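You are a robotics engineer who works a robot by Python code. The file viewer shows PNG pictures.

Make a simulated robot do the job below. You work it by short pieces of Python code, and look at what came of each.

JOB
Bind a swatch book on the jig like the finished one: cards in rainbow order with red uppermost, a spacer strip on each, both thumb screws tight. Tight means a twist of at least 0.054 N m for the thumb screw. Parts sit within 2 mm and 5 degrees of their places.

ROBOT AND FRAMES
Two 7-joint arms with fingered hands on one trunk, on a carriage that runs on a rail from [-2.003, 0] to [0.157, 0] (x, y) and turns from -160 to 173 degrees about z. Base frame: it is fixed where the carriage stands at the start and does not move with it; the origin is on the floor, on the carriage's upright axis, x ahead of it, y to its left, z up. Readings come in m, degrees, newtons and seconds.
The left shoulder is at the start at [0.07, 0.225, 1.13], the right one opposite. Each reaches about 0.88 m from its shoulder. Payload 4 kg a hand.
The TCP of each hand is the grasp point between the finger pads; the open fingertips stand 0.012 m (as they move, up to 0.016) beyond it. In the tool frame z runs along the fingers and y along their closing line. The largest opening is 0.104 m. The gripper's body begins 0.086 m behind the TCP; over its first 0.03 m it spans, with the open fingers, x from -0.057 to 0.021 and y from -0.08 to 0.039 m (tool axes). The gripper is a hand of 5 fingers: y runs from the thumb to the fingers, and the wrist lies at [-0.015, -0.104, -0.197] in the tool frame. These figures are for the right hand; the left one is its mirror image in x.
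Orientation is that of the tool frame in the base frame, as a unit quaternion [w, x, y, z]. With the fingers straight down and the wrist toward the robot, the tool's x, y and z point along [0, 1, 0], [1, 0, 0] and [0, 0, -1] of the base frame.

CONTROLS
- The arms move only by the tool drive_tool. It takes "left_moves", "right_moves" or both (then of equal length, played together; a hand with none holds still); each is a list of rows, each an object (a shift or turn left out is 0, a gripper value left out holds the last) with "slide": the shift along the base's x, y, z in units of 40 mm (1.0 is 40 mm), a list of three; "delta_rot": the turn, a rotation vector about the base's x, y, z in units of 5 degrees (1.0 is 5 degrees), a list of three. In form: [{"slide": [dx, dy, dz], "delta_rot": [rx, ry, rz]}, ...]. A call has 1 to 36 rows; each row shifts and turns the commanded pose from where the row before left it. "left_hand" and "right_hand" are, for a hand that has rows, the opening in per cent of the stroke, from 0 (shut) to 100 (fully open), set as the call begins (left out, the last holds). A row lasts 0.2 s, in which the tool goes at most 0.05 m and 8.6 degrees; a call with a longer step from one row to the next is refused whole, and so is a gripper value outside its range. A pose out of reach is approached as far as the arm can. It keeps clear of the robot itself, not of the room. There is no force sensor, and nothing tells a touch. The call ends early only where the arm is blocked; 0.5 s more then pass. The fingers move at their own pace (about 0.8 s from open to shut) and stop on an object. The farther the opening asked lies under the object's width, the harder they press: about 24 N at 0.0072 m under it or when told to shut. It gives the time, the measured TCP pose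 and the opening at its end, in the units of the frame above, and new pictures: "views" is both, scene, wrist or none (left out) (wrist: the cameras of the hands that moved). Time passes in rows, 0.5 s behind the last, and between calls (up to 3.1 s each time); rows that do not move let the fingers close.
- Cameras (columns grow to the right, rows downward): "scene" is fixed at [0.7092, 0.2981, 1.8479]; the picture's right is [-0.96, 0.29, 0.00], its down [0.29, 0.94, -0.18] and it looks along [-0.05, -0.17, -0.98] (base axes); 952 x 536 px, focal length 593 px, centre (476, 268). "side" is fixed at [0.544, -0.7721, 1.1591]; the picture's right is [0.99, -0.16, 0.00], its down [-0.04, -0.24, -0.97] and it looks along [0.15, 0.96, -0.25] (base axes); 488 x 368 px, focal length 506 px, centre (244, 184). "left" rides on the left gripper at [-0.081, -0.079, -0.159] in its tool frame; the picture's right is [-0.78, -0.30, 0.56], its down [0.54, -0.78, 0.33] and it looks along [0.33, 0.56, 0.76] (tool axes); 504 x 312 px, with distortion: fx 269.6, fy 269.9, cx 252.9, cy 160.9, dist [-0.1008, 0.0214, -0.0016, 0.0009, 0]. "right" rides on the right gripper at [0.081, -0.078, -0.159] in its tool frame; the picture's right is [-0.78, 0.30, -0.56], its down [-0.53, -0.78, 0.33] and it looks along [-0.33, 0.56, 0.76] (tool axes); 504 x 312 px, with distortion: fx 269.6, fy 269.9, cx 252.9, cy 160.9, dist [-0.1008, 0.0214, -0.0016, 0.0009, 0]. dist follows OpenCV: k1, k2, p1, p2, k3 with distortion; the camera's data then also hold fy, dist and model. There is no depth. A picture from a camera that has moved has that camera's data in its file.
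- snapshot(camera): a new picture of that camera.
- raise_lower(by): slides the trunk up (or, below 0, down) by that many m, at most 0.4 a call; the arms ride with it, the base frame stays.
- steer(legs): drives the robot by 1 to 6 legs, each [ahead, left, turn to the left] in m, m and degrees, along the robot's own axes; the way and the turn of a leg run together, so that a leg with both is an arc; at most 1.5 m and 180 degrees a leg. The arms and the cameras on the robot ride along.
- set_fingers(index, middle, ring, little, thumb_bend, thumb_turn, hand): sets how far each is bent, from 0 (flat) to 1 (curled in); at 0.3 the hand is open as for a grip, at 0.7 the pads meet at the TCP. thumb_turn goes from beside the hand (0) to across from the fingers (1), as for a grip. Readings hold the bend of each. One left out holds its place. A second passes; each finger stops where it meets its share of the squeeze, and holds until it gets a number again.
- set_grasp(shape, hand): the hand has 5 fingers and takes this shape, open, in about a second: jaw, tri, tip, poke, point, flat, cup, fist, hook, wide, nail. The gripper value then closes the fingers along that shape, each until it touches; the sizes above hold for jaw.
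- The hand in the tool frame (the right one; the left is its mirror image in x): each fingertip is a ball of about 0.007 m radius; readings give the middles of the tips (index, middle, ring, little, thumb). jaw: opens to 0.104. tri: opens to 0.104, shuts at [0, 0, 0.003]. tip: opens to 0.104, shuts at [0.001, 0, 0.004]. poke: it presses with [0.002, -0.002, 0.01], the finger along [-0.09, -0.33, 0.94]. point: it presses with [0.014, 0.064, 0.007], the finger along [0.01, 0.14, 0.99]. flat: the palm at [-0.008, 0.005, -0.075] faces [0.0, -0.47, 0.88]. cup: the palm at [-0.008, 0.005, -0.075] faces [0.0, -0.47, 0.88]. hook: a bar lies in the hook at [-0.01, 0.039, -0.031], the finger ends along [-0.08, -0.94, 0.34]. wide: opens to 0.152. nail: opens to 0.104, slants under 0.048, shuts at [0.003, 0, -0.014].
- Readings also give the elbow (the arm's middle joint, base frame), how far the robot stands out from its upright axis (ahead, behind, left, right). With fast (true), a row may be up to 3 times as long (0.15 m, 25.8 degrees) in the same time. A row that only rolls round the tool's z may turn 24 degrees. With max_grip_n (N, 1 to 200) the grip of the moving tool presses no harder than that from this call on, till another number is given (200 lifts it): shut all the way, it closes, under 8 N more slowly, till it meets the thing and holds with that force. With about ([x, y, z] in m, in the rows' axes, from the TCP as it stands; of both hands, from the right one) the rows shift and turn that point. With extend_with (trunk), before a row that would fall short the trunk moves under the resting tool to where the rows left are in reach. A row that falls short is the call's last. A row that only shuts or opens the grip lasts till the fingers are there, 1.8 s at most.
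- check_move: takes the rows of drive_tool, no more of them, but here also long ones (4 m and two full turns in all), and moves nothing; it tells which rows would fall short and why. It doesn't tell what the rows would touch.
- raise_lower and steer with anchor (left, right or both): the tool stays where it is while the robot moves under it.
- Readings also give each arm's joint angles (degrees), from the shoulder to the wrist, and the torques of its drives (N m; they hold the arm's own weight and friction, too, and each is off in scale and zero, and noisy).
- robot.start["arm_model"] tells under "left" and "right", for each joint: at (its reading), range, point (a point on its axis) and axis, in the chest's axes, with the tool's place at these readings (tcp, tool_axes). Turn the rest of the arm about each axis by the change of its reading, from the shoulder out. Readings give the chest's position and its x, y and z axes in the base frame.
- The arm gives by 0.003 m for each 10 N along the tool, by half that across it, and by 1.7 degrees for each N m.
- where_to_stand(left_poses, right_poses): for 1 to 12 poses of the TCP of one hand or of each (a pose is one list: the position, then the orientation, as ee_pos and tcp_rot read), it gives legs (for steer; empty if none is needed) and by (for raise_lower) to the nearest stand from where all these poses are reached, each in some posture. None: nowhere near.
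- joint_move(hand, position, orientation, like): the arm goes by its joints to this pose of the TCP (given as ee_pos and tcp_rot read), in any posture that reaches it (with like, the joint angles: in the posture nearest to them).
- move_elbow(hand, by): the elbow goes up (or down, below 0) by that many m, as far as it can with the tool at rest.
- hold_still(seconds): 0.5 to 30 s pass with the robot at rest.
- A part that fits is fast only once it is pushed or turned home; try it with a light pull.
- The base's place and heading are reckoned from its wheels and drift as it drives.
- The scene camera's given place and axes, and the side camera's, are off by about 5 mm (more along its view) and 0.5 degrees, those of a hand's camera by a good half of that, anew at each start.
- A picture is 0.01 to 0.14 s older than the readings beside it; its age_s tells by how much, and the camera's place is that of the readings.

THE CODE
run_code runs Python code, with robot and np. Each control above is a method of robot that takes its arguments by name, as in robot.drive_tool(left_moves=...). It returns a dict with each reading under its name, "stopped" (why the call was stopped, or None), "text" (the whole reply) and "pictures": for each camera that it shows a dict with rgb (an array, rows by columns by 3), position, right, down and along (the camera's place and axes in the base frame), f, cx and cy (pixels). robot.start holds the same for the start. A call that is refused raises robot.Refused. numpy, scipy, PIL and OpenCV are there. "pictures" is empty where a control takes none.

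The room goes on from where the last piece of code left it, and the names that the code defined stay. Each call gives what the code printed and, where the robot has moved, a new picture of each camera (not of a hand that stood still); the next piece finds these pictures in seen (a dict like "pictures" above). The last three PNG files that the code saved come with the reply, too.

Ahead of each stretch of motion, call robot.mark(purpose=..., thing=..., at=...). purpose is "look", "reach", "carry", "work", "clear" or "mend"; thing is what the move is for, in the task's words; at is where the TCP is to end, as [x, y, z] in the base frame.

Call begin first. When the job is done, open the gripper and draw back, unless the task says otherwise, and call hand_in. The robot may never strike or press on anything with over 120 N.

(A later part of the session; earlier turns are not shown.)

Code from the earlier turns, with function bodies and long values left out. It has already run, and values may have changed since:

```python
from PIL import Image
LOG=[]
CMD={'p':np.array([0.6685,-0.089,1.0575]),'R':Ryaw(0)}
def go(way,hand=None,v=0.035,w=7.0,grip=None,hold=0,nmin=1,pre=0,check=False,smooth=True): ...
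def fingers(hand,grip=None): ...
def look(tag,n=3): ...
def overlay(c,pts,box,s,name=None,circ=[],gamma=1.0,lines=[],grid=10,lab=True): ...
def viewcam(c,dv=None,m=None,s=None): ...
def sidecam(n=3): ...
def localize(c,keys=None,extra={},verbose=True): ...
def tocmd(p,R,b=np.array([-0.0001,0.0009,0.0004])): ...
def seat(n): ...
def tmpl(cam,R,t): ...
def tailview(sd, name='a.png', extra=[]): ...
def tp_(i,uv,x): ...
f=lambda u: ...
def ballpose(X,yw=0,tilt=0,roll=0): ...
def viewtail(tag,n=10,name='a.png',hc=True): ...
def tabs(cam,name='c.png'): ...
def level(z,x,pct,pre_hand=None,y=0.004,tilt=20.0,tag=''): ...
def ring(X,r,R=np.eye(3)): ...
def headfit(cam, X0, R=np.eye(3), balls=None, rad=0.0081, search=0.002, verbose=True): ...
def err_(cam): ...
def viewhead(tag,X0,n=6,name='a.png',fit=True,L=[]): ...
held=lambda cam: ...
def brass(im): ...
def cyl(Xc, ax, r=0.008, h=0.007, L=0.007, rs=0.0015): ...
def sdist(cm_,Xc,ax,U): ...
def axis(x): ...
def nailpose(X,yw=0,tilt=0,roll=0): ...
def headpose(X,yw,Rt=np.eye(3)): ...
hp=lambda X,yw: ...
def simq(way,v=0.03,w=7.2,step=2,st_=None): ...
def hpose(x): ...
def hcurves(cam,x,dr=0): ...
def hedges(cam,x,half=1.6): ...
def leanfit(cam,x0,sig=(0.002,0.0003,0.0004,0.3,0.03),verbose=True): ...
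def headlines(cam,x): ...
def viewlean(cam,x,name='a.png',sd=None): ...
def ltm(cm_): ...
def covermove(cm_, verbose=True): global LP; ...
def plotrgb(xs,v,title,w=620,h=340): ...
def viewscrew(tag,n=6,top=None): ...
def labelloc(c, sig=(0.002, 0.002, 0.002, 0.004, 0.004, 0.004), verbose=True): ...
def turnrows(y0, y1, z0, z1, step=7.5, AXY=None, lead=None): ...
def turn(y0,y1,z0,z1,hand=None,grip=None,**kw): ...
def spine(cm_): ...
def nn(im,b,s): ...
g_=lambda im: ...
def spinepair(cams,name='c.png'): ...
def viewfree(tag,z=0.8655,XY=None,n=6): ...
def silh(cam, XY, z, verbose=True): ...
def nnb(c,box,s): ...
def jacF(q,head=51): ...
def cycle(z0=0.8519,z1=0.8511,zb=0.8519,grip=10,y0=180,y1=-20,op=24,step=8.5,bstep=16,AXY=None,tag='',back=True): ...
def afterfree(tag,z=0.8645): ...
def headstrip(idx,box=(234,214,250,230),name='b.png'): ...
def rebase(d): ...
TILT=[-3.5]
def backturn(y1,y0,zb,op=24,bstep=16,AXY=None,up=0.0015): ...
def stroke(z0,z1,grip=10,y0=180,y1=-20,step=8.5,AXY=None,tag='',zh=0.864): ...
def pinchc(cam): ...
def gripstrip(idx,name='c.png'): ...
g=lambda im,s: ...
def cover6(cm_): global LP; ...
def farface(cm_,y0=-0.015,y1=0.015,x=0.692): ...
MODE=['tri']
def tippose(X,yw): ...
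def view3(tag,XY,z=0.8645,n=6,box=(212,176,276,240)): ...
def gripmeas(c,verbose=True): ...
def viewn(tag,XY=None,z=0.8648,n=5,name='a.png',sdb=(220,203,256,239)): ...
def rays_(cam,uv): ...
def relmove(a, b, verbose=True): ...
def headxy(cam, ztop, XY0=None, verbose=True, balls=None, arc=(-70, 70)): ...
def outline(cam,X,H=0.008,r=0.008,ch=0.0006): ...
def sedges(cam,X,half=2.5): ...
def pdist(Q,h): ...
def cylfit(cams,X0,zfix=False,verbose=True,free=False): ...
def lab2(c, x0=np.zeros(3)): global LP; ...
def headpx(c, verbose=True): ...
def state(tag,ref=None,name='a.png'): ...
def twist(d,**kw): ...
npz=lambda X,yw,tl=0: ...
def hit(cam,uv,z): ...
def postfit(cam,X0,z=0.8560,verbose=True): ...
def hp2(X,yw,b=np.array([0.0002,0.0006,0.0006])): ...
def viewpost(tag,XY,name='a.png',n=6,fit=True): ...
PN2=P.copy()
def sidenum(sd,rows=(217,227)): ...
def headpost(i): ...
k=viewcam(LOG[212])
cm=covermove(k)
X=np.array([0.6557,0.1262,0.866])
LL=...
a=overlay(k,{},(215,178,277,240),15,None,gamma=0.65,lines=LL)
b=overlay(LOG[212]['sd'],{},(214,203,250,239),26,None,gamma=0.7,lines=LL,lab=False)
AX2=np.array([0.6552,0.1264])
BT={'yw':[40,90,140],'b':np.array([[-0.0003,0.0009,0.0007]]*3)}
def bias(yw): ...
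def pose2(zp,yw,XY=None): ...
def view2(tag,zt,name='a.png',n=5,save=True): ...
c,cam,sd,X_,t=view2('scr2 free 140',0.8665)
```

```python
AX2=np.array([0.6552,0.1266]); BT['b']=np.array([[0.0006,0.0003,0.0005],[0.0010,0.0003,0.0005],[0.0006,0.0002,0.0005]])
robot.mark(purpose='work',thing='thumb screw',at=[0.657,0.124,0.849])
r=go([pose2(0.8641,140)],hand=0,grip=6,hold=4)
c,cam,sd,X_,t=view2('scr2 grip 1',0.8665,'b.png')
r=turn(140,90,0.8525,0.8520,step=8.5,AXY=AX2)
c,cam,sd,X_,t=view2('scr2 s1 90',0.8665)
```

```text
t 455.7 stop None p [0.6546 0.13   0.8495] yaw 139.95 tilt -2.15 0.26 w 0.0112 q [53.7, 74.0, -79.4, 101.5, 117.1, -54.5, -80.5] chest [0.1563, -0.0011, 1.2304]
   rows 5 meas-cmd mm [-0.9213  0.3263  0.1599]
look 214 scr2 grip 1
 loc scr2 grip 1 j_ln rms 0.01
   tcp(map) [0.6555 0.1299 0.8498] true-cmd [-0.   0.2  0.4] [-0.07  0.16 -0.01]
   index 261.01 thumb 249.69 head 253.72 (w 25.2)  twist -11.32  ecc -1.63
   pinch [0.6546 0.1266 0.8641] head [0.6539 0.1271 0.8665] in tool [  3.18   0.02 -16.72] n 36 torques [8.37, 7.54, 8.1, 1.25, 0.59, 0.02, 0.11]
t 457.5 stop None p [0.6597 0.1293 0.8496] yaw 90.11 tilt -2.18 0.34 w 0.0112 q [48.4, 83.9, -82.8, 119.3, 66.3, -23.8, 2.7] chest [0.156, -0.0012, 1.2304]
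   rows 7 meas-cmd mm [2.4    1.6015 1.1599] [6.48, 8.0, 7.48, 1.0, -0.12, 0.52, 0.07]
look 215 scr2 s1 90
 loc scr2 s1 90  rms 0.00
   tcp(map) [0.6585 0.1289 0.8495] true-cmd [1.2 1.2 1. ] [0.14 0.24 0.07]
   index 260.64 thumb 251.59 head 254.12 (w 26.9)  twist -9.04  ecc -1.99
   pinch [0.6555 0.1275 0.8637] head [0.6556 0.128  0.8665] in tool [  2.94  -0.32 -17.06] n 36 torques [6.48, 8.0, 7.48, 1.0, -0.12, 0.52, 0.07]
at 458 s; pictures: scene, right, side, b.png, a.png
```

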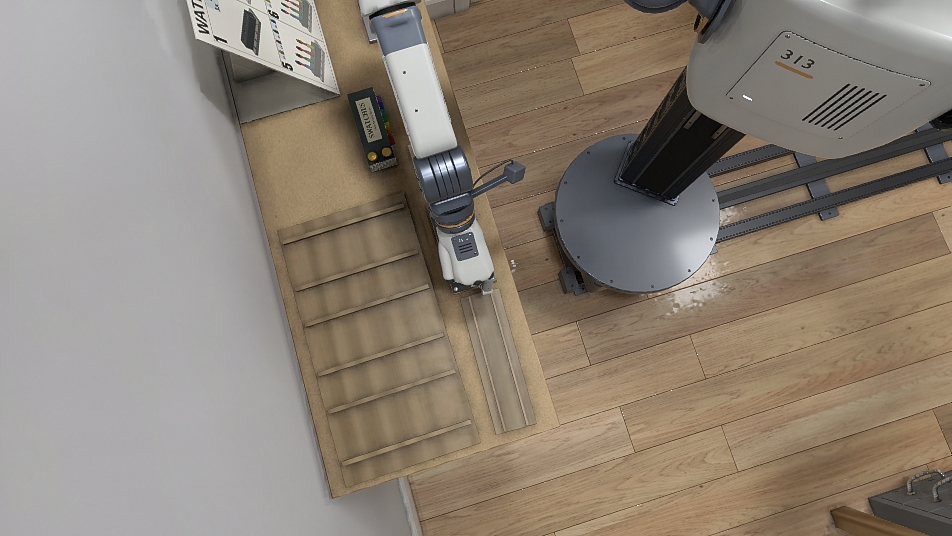

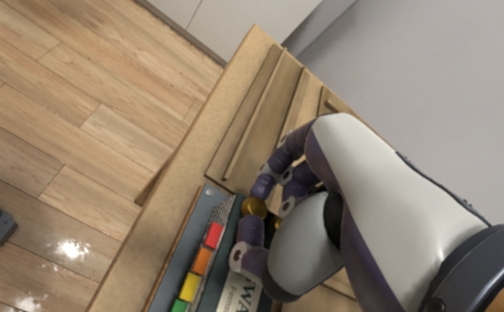

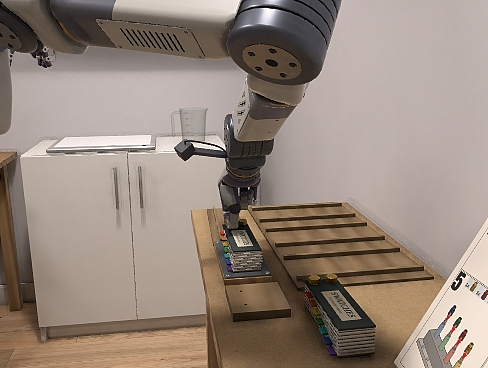

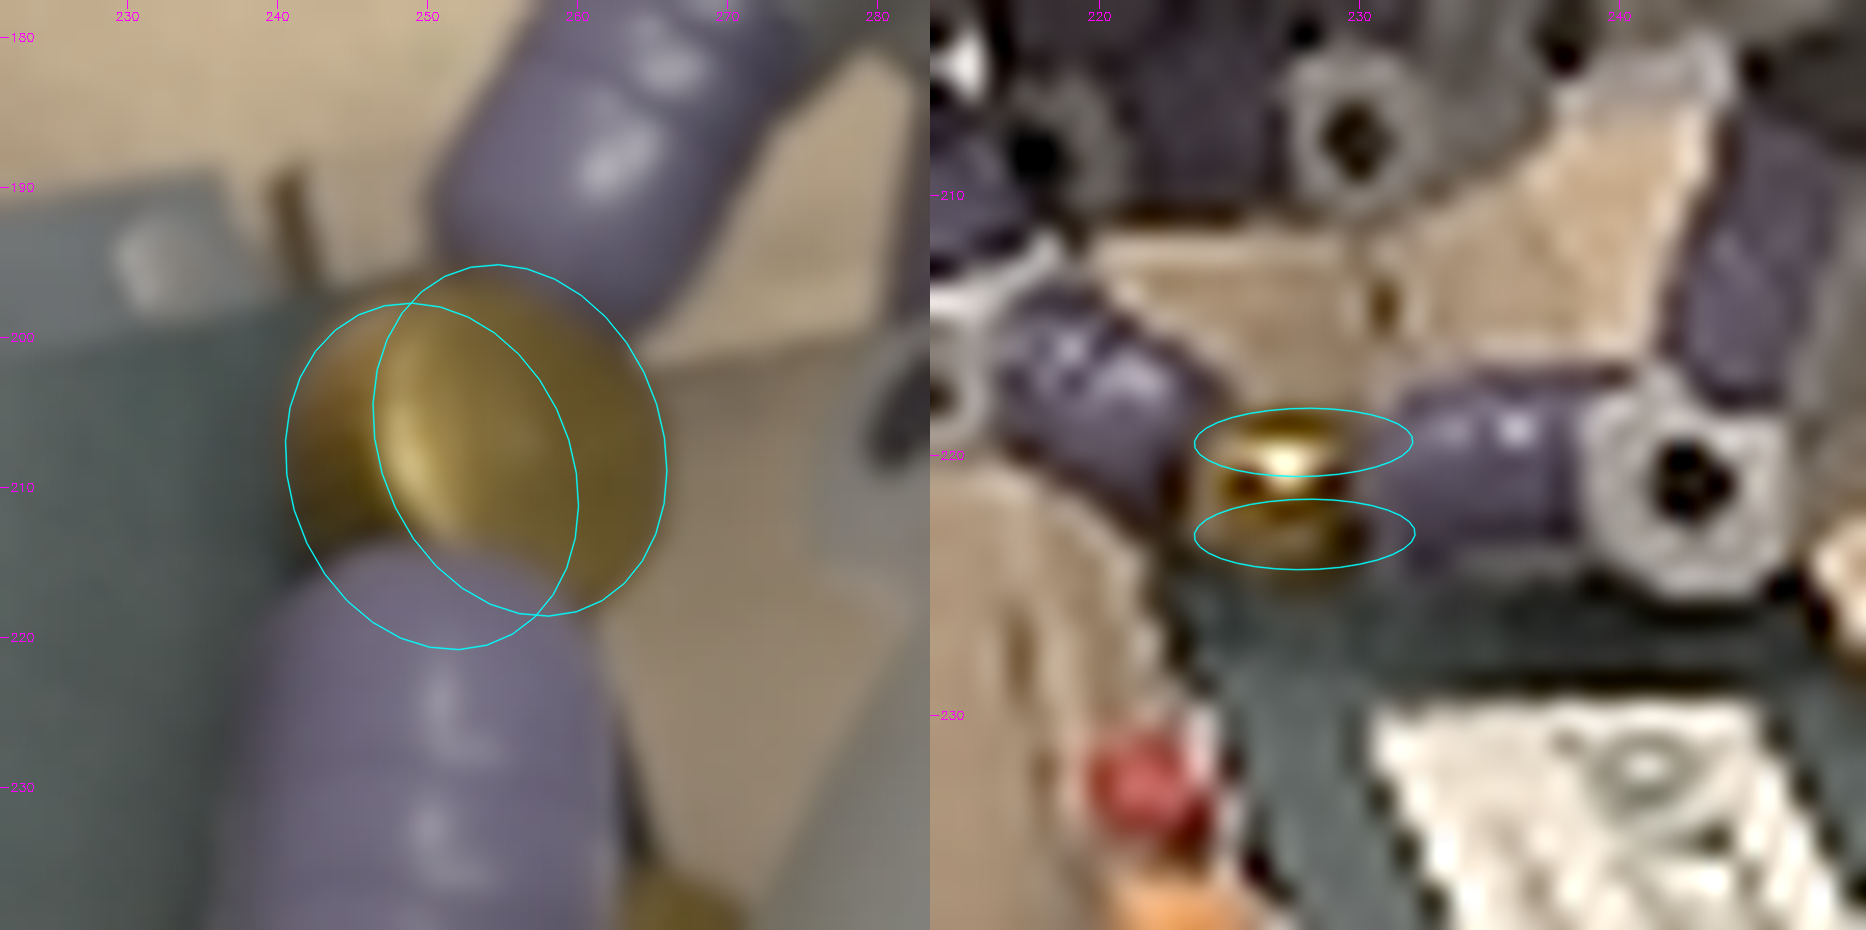

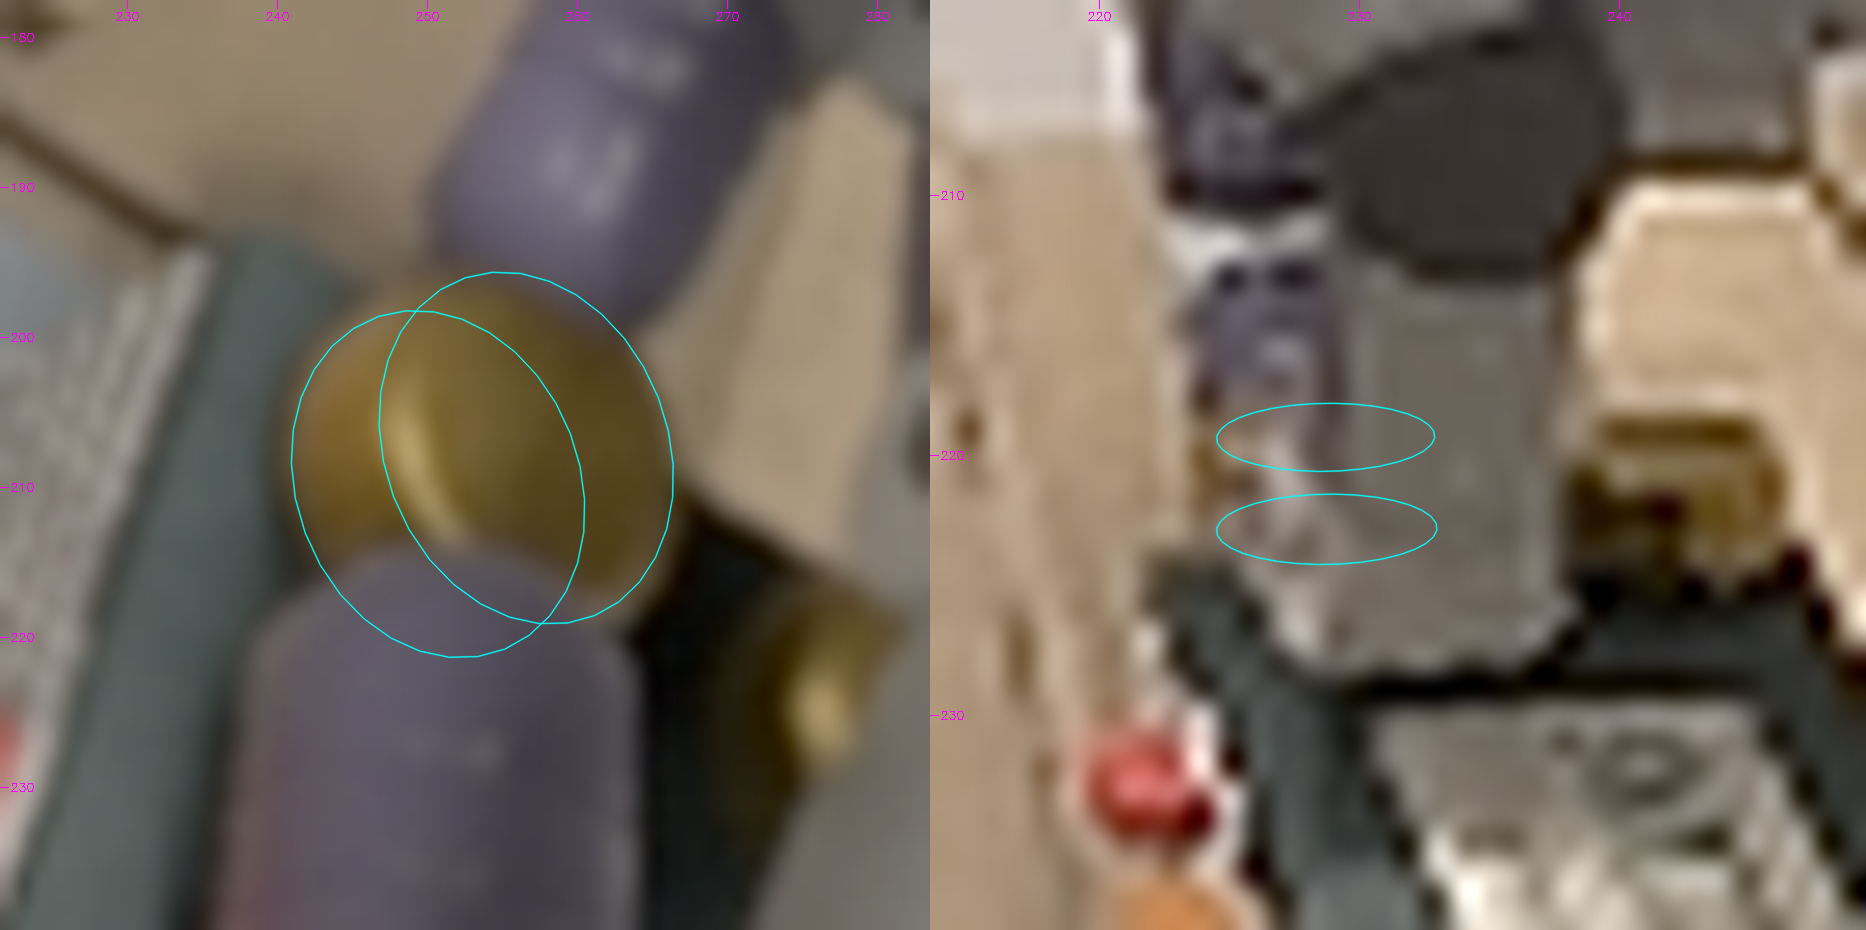

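```python
for i in list(range(149,175))+[180,181]:
    if LOG[i]['r']['right_width']<0.015:
        print(i,LOG[i]['tag'],LOG[i]['r']['right_width'],np.round(1000*np.array(LOG[i]['r']['right_fingertips'])[[0,4]],1).tolist(),end=' '); gripmeas(LOG[i])
for i in (214,215): print(i,np.round(1000*np.array(LOG[i]['r']['right_fingertips'])[[0,4]],1).tolist())
ims=[overlay(viewcam(LOG[i]),{},(230,184,276,240),9,None,gamma=0.6) for i in (150,151,214,215)]
Image.fromarray(np.hstack(ims)).save('a.png')
```

```text
149 scr1 entered 0.0104 [[2.4, 12.0, -12.4], [2.9, -15.5, -15.5]]    index 259.61 thumb 249.91 head 252.81 (w 25.4)  twist -9.70  ecc -1.95
150 scr1 yaw 90 0.0105 [[2.4, 12.0, -12.4], [2.9, -15.5, -15.5]]    index 260.24 thumb 249.93 head 252.76 (w 24.5)  twist -10.31  ecc -2.32
151 scr1 yaw -20 0.0108 [[3.9, 11.8, -14.1], [2.9, -15.5, -15.5]]    index 260.05 thumb 250.14 head 250.03 (w 25.9)  twist -9.91  ecc -5.06
152 scr1 pull 0.0102 [[4.0, 12.1, -12.7], [2.9, -15.5, -15.5]]    index 259.88 thumb 250.18 head 249.58 (w 25.8)  twist -9.70  ecc -5.45
153 scr1 pull 2 0.0099 [[3.8, 11.9, -13.0], [2.9, -15.5, -15.5]]    index 259.69 thumb 250.10 head 247.32 (w 24.1)  twist -9.59  ecc -7.58
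154 resume 0.0099 [[3.8, 11.9, -13.0], [2.9, -15.5, -15.5]]    index 259.73 thumb 250.13 head 247.30 (w 24.1)  twist -9.60  ecc -7.62
155 unloaded 0.0101 [[3.7, 12.6, -13.3], [3.8, -13.4, -14.7]]    index 259.55 thumb 250.05 head 247.42 (w 24.7)  twist -9.50  ecc -7.38
158 regrip 2 0.0102 [[3.2, 12.1, -13.1], [2.5, -15.2, -14.8]]    index 259.70 thumb 249.06 head 252.76 (w 26.2)  twist -10.63  ecc -1.62
159 stroke 2 end 0.0102 [[3.2, 12.1, -13.1], [3.0, -14.3, -15.5]]    index 260.70 thumb 250.27 head 249.65 (w 25.9)  twist -10.43  ecc -5.84
161 stroke end 3 0.0105 [[3.4, 12.3, -12.7], [2.5, -13.3, -15.0]]    index 260.36 thumb 251.04 head 249.97 (w 26.1)  twist -9.32  ecc -5.73
163 grip 4 0.0101 [[3.4, 11.6, -12.8], [2.9, -13.8, -14.5]]    index 259.60 thumb 248.73 head 253.29 (w 25.5)  twist -10.86  ecc -0.88
164 push 4 0.0101 [[2.9, 11.9, -12.7], [2.9, -13.8, -14.5]]    index 259.49 thumb 248.86 head 253.35 (w 25.7)  twist -10.63  ecc -0.83
165 stroke 4 end 0.0101 [[3.6, 11.7, -13.0], [2.9, -13.8, -14.5]]    index 259.50 thumb 250.00 head 249.88 (w 26.1)  twist -9.51  ecc -4.87
167 stroke end 5 0.0102 [[3.2, 11.8, -13.0], [2.6, -14.0, -15.5]]    index 260.32 thumb 249.55 head 249.96 (w 25.5)  twist -10.78  ecc -4.97
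169 stroke end 6 0.0108 [[3.3, 11.9, -14.4], [2.0, -14.1, -16.7]]    index 260.72 thumb 251.82 head 251.24 (w 25.3)  twist -8.90  ecc -5.03
171 stroke end 7 0.0105 [[3.7, 12.1, -15.2], [3.1, -14.5, -14.9]]    index 259.63 thumb 250.05 head 247.86 (w 25.4)  twist -9.58  ecc -6.98
173 stroke end 8 0.0 [[7.4, 1.1, -15.1], [2.3, -6.3, -16.6]]    index 255.65 thumb 258.10 head 234.82 (w 18.6)  twist 2.45  ecc -22.05
180 grip 9 0.0112 [[2.6, 12.2, -13.5], [2.8, -14.6, -15.4]]    index 259.62 thumb 249.51 head 253.34 (w 26.3)  twist -10.11  ecc -1.22
181 9 at 80 0.0076 [[3.6, 8.7, -14.8], [2.6, -12.1, -15.7]]    index 261.29 thumb 251.41 head 243.60 (w 25.3)  twist -9.88  ecc -12.75
214 [[3.1, 12.1, -13.2], [3.2, -14.4, -14.8]]
215 [[3.1, 12.1, -13.2], [2.5, -13.5, -15.4]]
at 458 s; pictures: a.png
```

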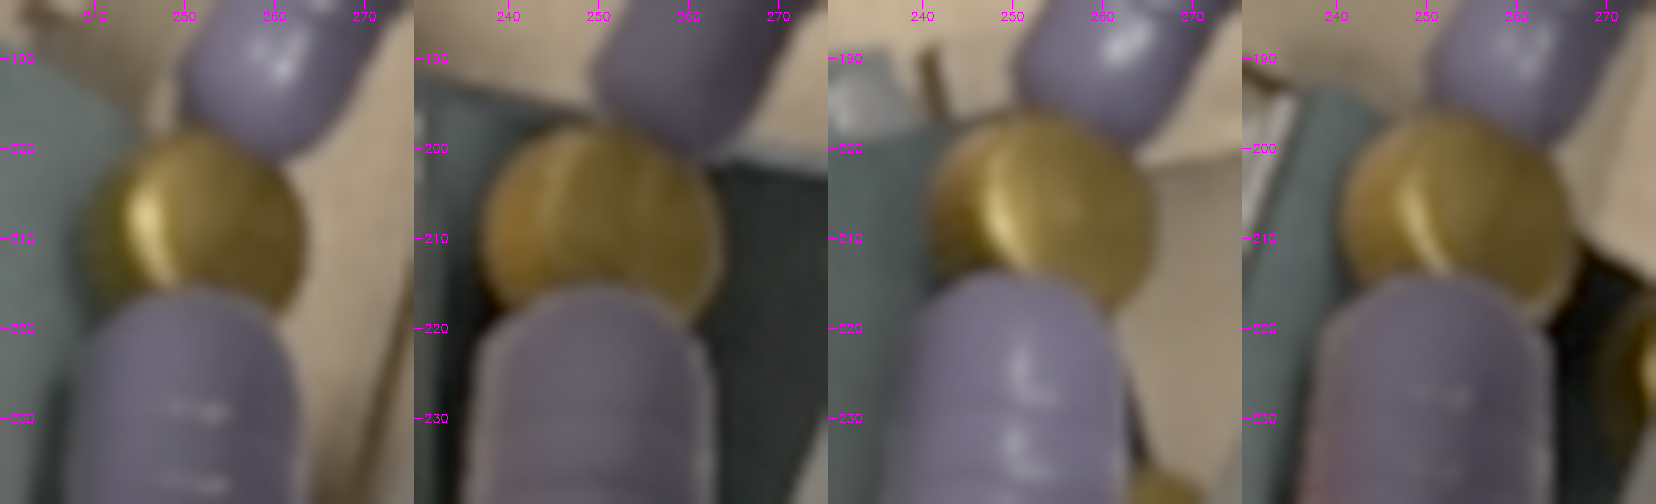

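```python
BT['b']=np.array([[0.0006,0.0003,0.0005],[0.0011,0.0008,0.0005],[0.0003,0.0002,0.0005]])
r=turn(90,41,0.8520,0.8519,step=8.5,AXY=AX2)
c,cam,sd,X_,t=view2('scr2 s1 41',0.8664); covermove(cam)
```

```text
t 459.5 stop None p [0.659  0.1267 0.8497] yaw 40.81 tilt -2.22 0.39 w 0.0112 q [41.3, 77.6, -79.2, 131.5, 14.5, -61.3, 87.3] chest [0.155, 0.0008, 1.2298]
   rows 7 meas-cmd mm [1.3207 1.8321 1.3599] [6.26, 7.42, 6.48, 1.82, -0.68, -0.06, 0.14]
look 216 scr2 s1 41
 loc scr2 s1 41 j_ln rms 0.01
   tcp(map) [0.6582 0.126  0.8492] true-cmd [0.5 1.1 0.9] [ 0.27  0.03 -0.14]
   index 260.51 thumb 252.03 head 254.25 (w 27.1)  twist -8.48  ecc -2.02
   pinch [0.6551 0.1274 0.8635] head [0.6554 0.1277 0.8664] in tool [  3.14  -0.38 -17.18] n 35 torques [6.26, 7.42, 6.48, 1.82, -0.68, -0.06, 0.14]
   cover moved [0. 0.] yaw 0.00 n 0 cost/n 0.00
at 459 s; pictures: scene, right, side, a.png
```

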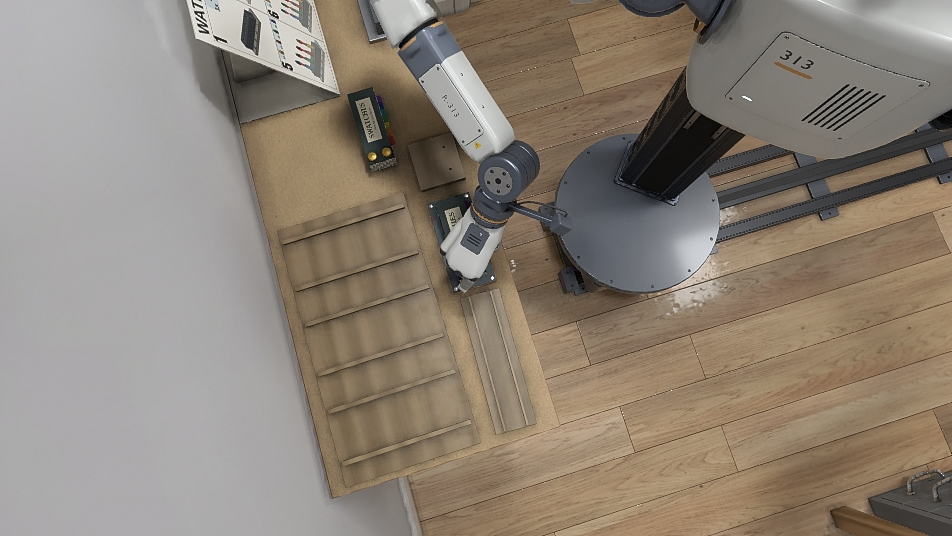

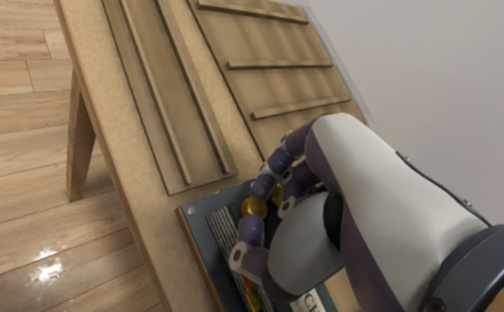

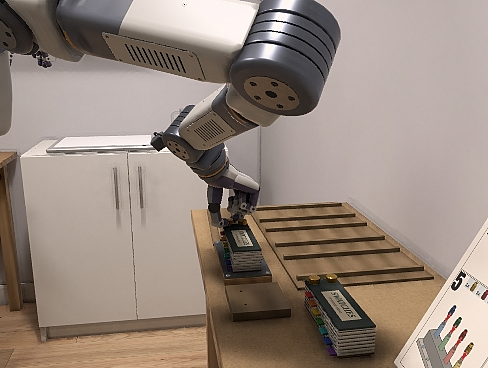

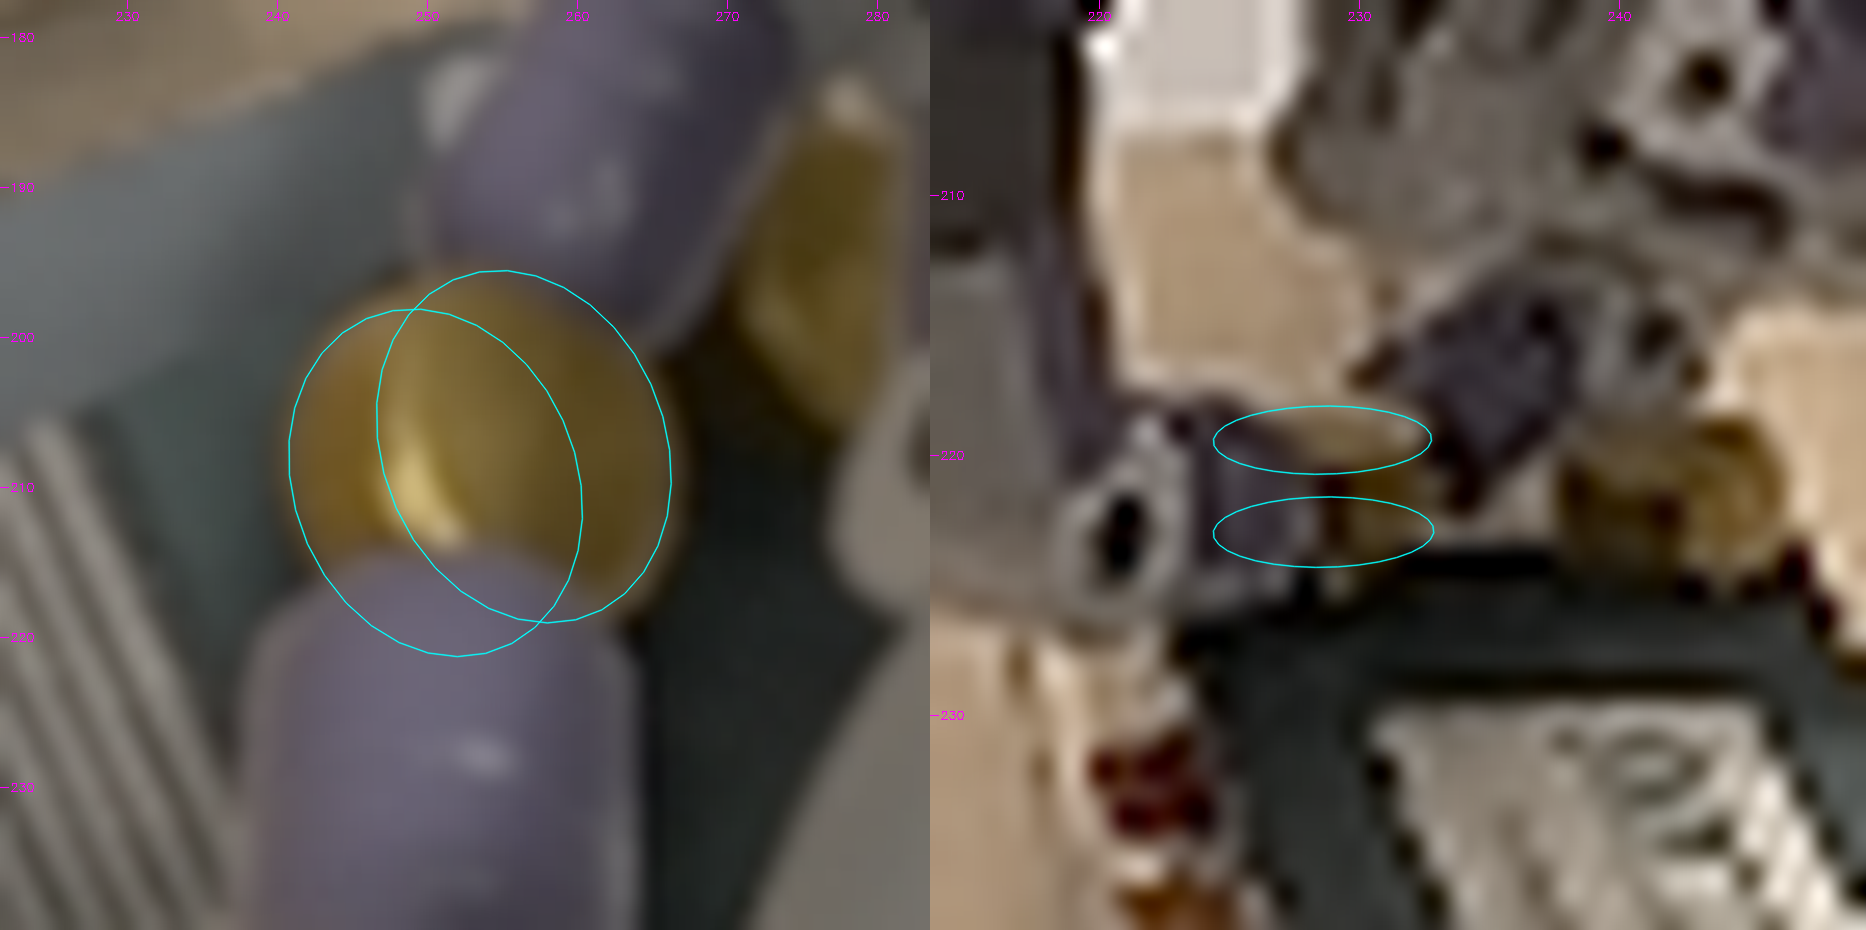

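```python
ca=LOG[-1]
r=fingers(21)
cb,cam,sd,X_,t=view2('scr2 s1 open',0.8664,'b.png'); relmove(ca,cb)
r=turn(41,140,0.8535,0.8528,step=14,AXY=AX2,lead=[0.853])
c,cam,sd,X_,t=view2('scr2 free 140 b',0.8663); covermove(cam); sidenum(sd,(216,227))
```

```text
t 460.8 stop None p [0.659  0.127  0.8495] yaw 40.96 tilt -2.11 0.33 w 0.0215 q [41.3, 77.6, -79.2, 131.5, 14.6, -61.2, 87.1] chest [0.1551, 0.001, 1.2298]
   tips [[0.0022, 0.0175, -0.0138], [-0.0091, -0.0043, -0.0493], [-0.0248, -0.0071, -0.058], [-0.0365, -0.0083, -0.0632], [0.0023, -0.0185, -0.0146]] [0.72, 0.94, 0.96, 0.97, 0.5, 1.0]
look 217 scr2 s1 open
 loc scr2 s1 open j_ln rms 0.01
   tcp(map) [0.6582 0.1262 0.8492] true-cmd [0.5 1.4 0.8] [ 0.21  0.05 -0.06]
   index 262.60 thumb 249.17 head 254.33 (w 26.8)  twist -13.43  ecc -1.55
   pinch [0.6551 0.1276 0.8634] head [0.6554 0.1272 0.8664] in tool [  2.66  -0.89 -17.28] n 50 torques [6.2, 7.27, 7.12, 2.53, -0.77, 0.08, 0.14]
   hand moved mm [ 0.13  0.26 -0.21] deg [-0.135 -0.003  0.123] +- 0.004 n 495 e 0.104
t 463.3 stop None p [0.6552 0.1302 0.8494] yaw 140.15 tilt -2.30 0.32 w 0.0215 q [54.0, 73.8, -80.0, 101.0, 117.6, -54.2, -81.2] chest [0.1562, 0.0008, 1.2326]
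   rows 10 meas-cmd mm [-0.6213  0.5263  0.1599] [8.61, 6.3, 8.43, 1.24, 0.72, 0.03, 0.1]
look 218 scr2 free 140 b
 loc scr2 free 140 b j_ln rms 0.02
   tcp(map) [0.6559 0.1308 0.8497] true-cmd [0.1 1.1 0.4] [0.02 0.27 0.06]
   index 262.76 thumb 248.26 head 253.15 (w 24.9)  twist -14.50  ecc -2.36
   pinch [0.6551 0.1275 0.8639] head [0.6549 0.1273 0.8663] in tool [  3.35  -0.81 -16.65] n 50 torques [8.61, 6.3, 8.43, 1.24, 0.72, 0.03, 0.1]
   cover moved [-1.08 -0.43] yaw 0.29 n 7456 cost/n 0.19
     [222 223 224 225 226 227 228 229 230 231 232 233 234]
216 [ 41  84 127 104 109  93  94  88  94  95  93 120 106] [13 32 49 55 54 51 48 47 46 46 48 52 53]
217 [ 52  24 138 109 115 104  99  98  99  99  82 126 120] [ 3 20 42 53 53 51 49 48 47 47 48 48 44]
218 [ 50  22 121 118  97  86  68  83  80 100  93 114 110] [ 0 16 38 51 55 55 54 51 50 48 45 39 27]
219 [ 28   5 112  55  52  40  38  45  57  67  55 111  62] [ 4 14 39 54 63 69 70 64 56 49 39 25  9]
220 [  6  59 111  54 108 176 224 119  75  63  33  52  72] [ 9 24 43 58 71 85 75 76 58 44 30 12 -2]
221 [  8 108  95  27  25  69 206  44  11  10   5  67  58] [16 31 46 53 50 80 83 69 26 22 13  4 -5]
222 [ 3 88 84 35 35 25 24 22 25 15 10 60 50] [ 8 36 44 51 56 49 48 43 38 27 14  2 -5]
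223 [112 100  87  40  44  39  35  33  26  15  14  38  40] [37 35 36 39 42 45 45 40 30 20 11  2 -3]
224 [106  35  26  38  28  44  27  28  23  23  19  37  36] [38 25 18 19 23 28 30 28 21 12  5  0 -2]
225 [88 26 42 39 42 27  0 23 32 23 20 34 30] [35 16  4  3  6 10  0 15 10  4  0 -1 -2]
226 [71 23 42 42 42 48 52 48 34 31 25 22 34] [33 13  0 -3 -2 -1  2  3  2 -1 -1 -2 -1]
at 463 s; pictures: scene, right, side, b.png, a.png
```

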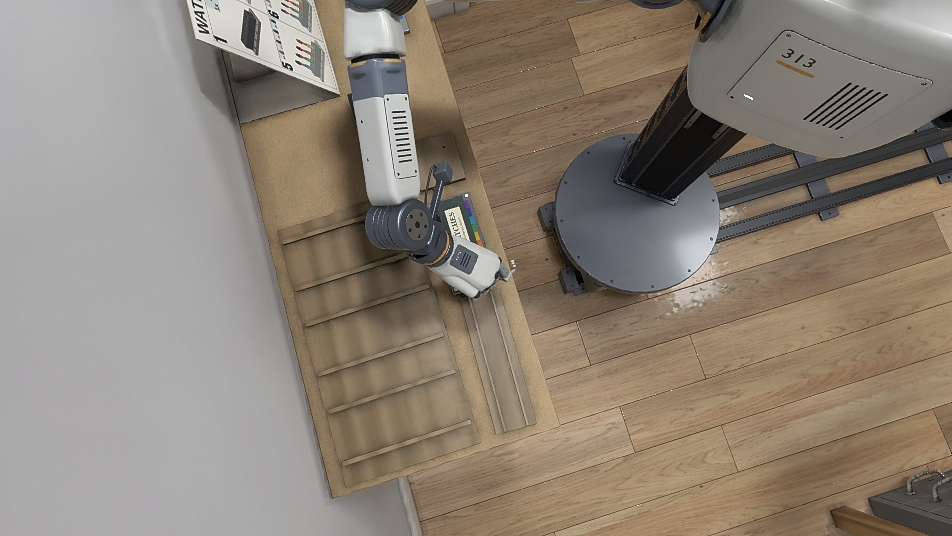

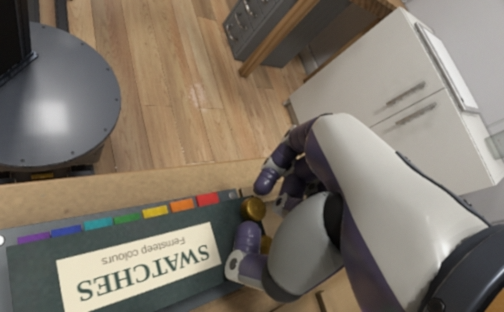

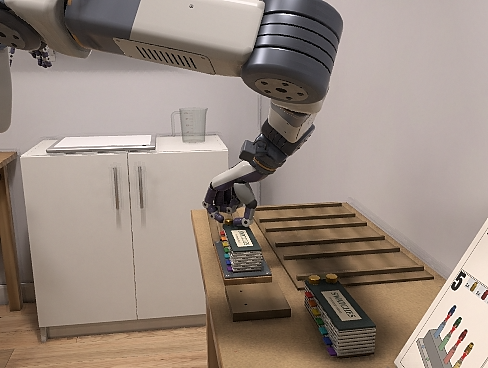

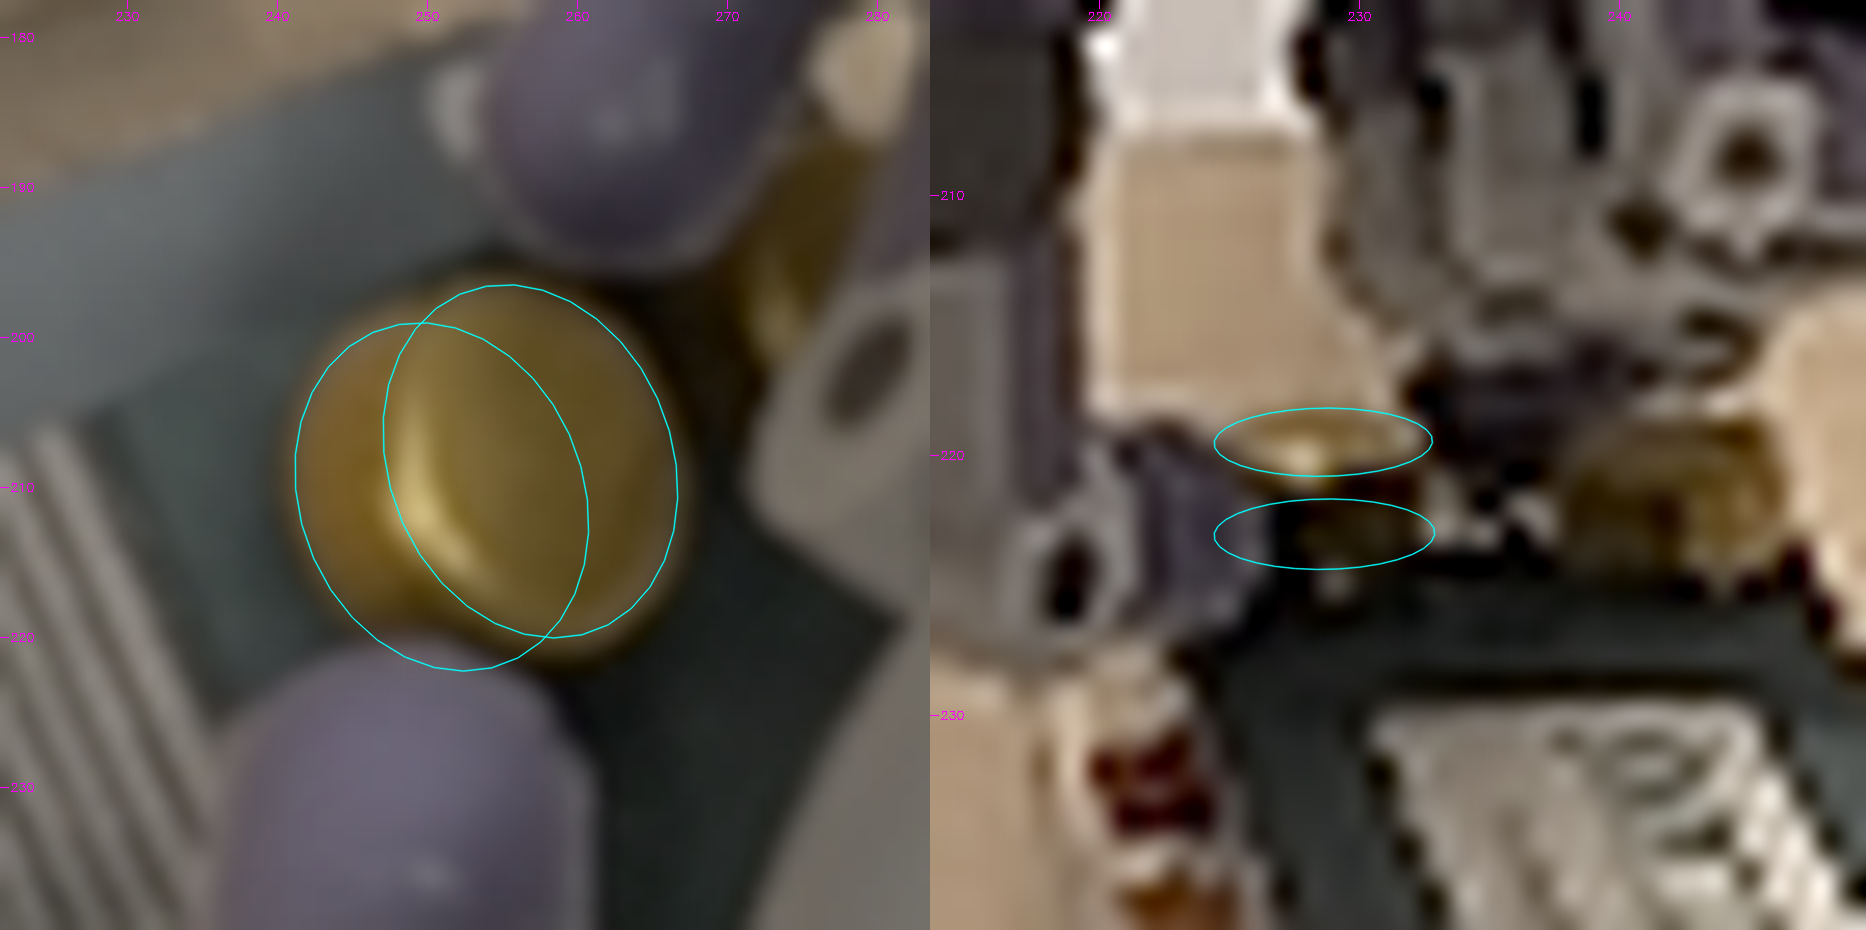

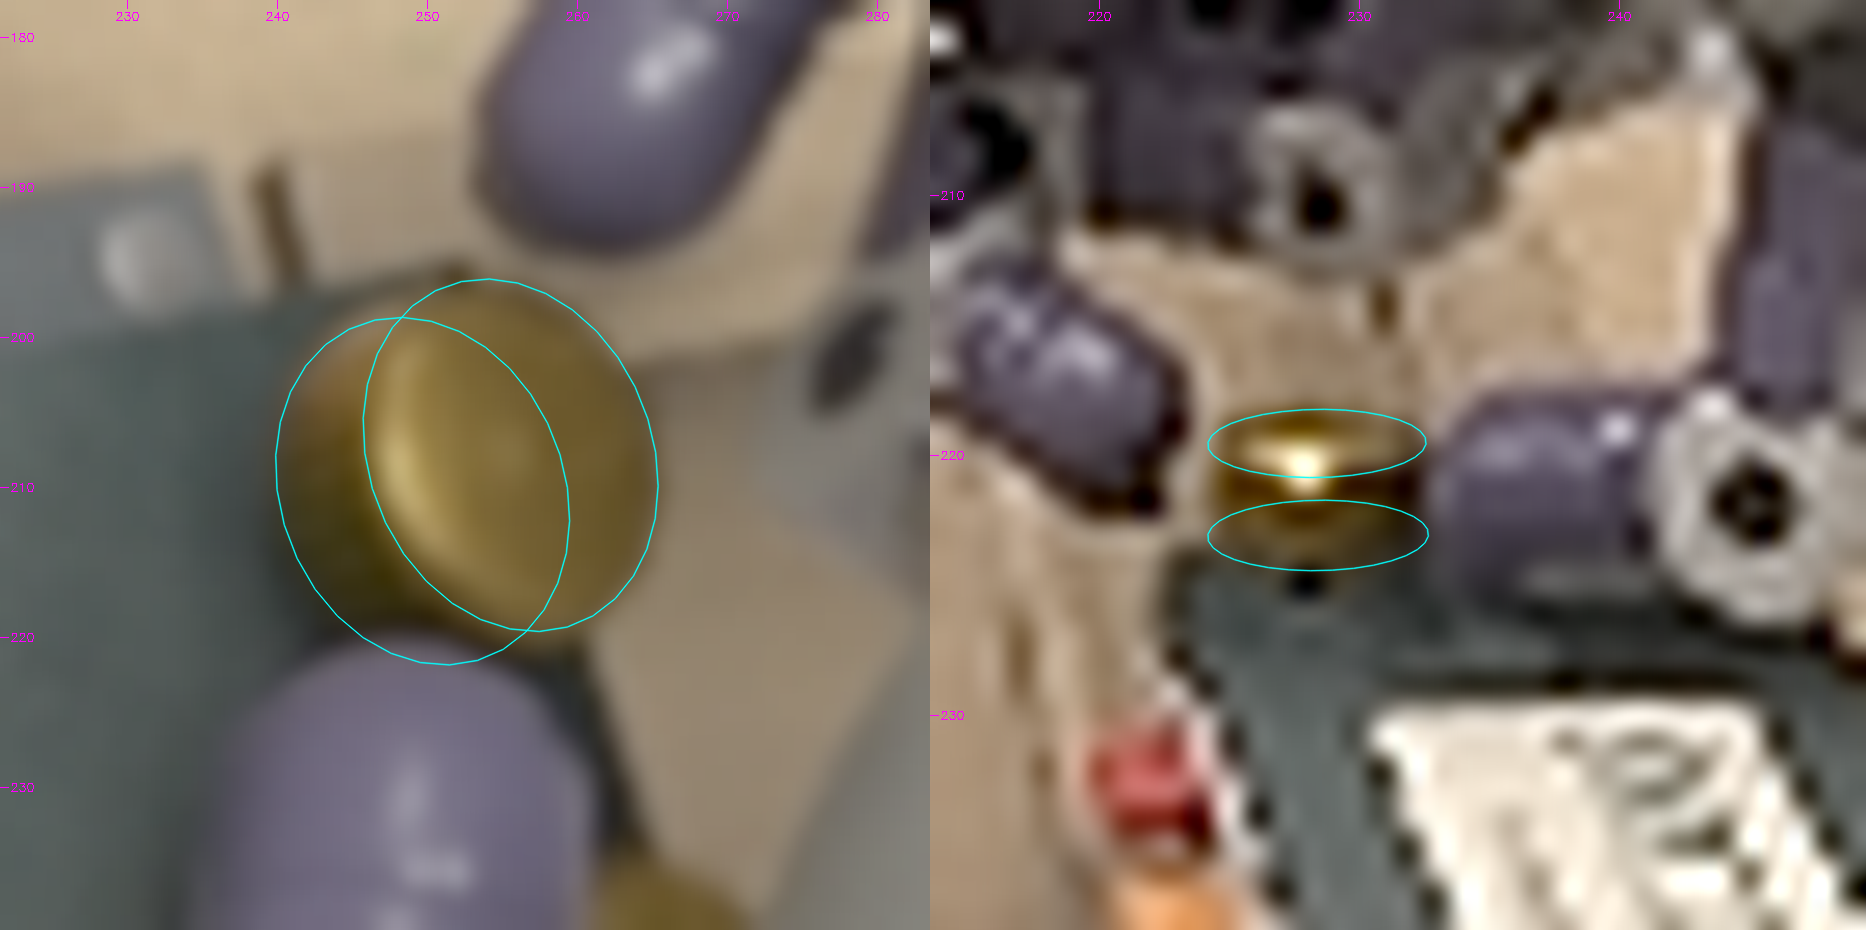

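```python
BT['b']=np.array([[0.0006,0.0003,0.0005],[0.0011,0.0003,0.0005],[0.0003,0.0002,0.0005]])
HZ=[]
def headz(c,cam,X_):
    cm=covermove(cam,verbose=False); dy=1000*(X_[1]-cm[1])-127.45; z=X_[2]+dy/710; s_=c['sd']['rgb'].astype(float).mean(2)
    col=s_[218:224,226:231].max(1); top=s_[216:221,227:230].mean(1)
    print('   z by cover %.4f'%z,'cover',np.round(1000*cm[:2],2),'yaw %.2f'%np.degrees(cm[2]),'glint',col.round().astype(int),'top',top.round().astype(int)); HZ.append(z); return z,cm
ZP=[0.8642]; NS=[1]
def cycle(zt,grip=8,y1=41,dz=0.0009):
    zp=ZP[0]-0.0112; NS[0]+=1
    r=turn(140,y1,zp-dz*0.6,zp-dz,hand=0,grip=grip,step=8.5,AXY=AX2,lead=[zp,zp,zp-dz*0.3])
    c,cam,sd,X_,t=view2('s%d end'%NS[0],zt,'b.png'); w=r['right_width']
    if abs(t[0]-0.0031)>0.0016 or w<0.0098: print('STOP at stroke end'); return False
    r=turn(y1,140,zp+0.0006,zp-0.0001,hand=21,step=14,AXY=AX2,lead=[zp,zp+0.0006])
    c,cam,sd,X_,t=view2('s%d back'%NS[0],zt); headz(c,cam,X_); ZP[0]-=0.0001
    if abs(t[0]-0.0031)>0.0008 or abs(t[1]+0.0008)>0.0013: print('STOP: recentre'); return False
    return True
for i in (213,218):
    k=viewcam(LOG[i]); headz(LOG[i],k,cylfit([k],[AX2[0],AX2[1],0.8665],zfix=True,verbose=False)[0])
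for j in range(3):
    if not cycle(0.8665-0.00015*NS[0]): break
```

```text
z by cover 0.8674 cover [-0.66 -1.25] yaw -0.04 glint [ 91  50 238 183  50  58] top [ 90  97  73  35 185]
   z by cover 0.8666 cover [-1.08 -0.43] yaw 0.29 glint [ 97  57 224 206  35  44] top [ 92 100  79  41 173]
t 467.5 stop None p [0.6583 0.1255 0.85  ] yaw 40.71 tilt -2.07 0.44 w 0.0105 q [41.6, 77.6, -79.9, 131.4, 14.3, -61.0, 87.6] chest [0.1555, 0.0004, 1.231]
   rows 16 meas-cmd mm [0.6207 0.6221 1.4599] [5.45, 6.55, 7.54, 2.44, -0.83, 0.01, 0.05]
look 219 s2 end
 loc s2 end j_ln rms 0.02
   tcp(map) [0.6581 0.1253 0.8495] true-cmd [0.4 0.5 0.9] [ 0.26  0.16 -0.18]
   index 260.54 thumb 252.00 head 253.41 (w 27.4)  twist -8.54  ecc -2.86
   pinch [0.655  0.1267 0.8637] head [0.6549 0.1274 0.8664] in tool [  3.68  -0.45 -16.91] n 34 torques [5.45, 6.55, 7.54, 2.44, -0.83, 0.01, 0.05]
t 470.9 stop None p [0.6573 0.1307 0.849 ] yaw 139.69 tilt -2.25 0.22 w 0.0213 q [56.4, 74.0, -82.6, 101.2, 118.3, -53.8, -81.2] chest [0.1557, -0.0007, 1.2308]
   rows 11 meas-cmd mm [ 1.4787  1.0263 -0.3401] [7.64, 6.05, 9.65, 1.38, 0.66, 0.09, 0.09]
look 220 s2 back
 loc s2 back j_ln rms 0.03
   tcp(map) [0.6568 0.1308 0.8496] true-cmd [0.9 1.1 0.3] [ 0.01  0.25 -0.18]
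   index 262.75 thumb 248.52 head 252.67 (w 24.5)  twist -14.23  ecc -2.97
   pinch [0.6559 0.1275 0.8639] head [0.655  0.1269 0.8664] in tool [  4.17  -0.49 -16.72] n 50 torques [7.64, 6.05, 9.65, 1.38, 0.66, 0.09, 0.09]
   z by cover 0.8669 cover [-1.15 -0.94] yaw 0.33 glint [ 97  58 216 180  37  44] top [ 95 101  81  43 152]
STOP: recentre
at 471 s; pictures: scene, side, b.png, a.png
```

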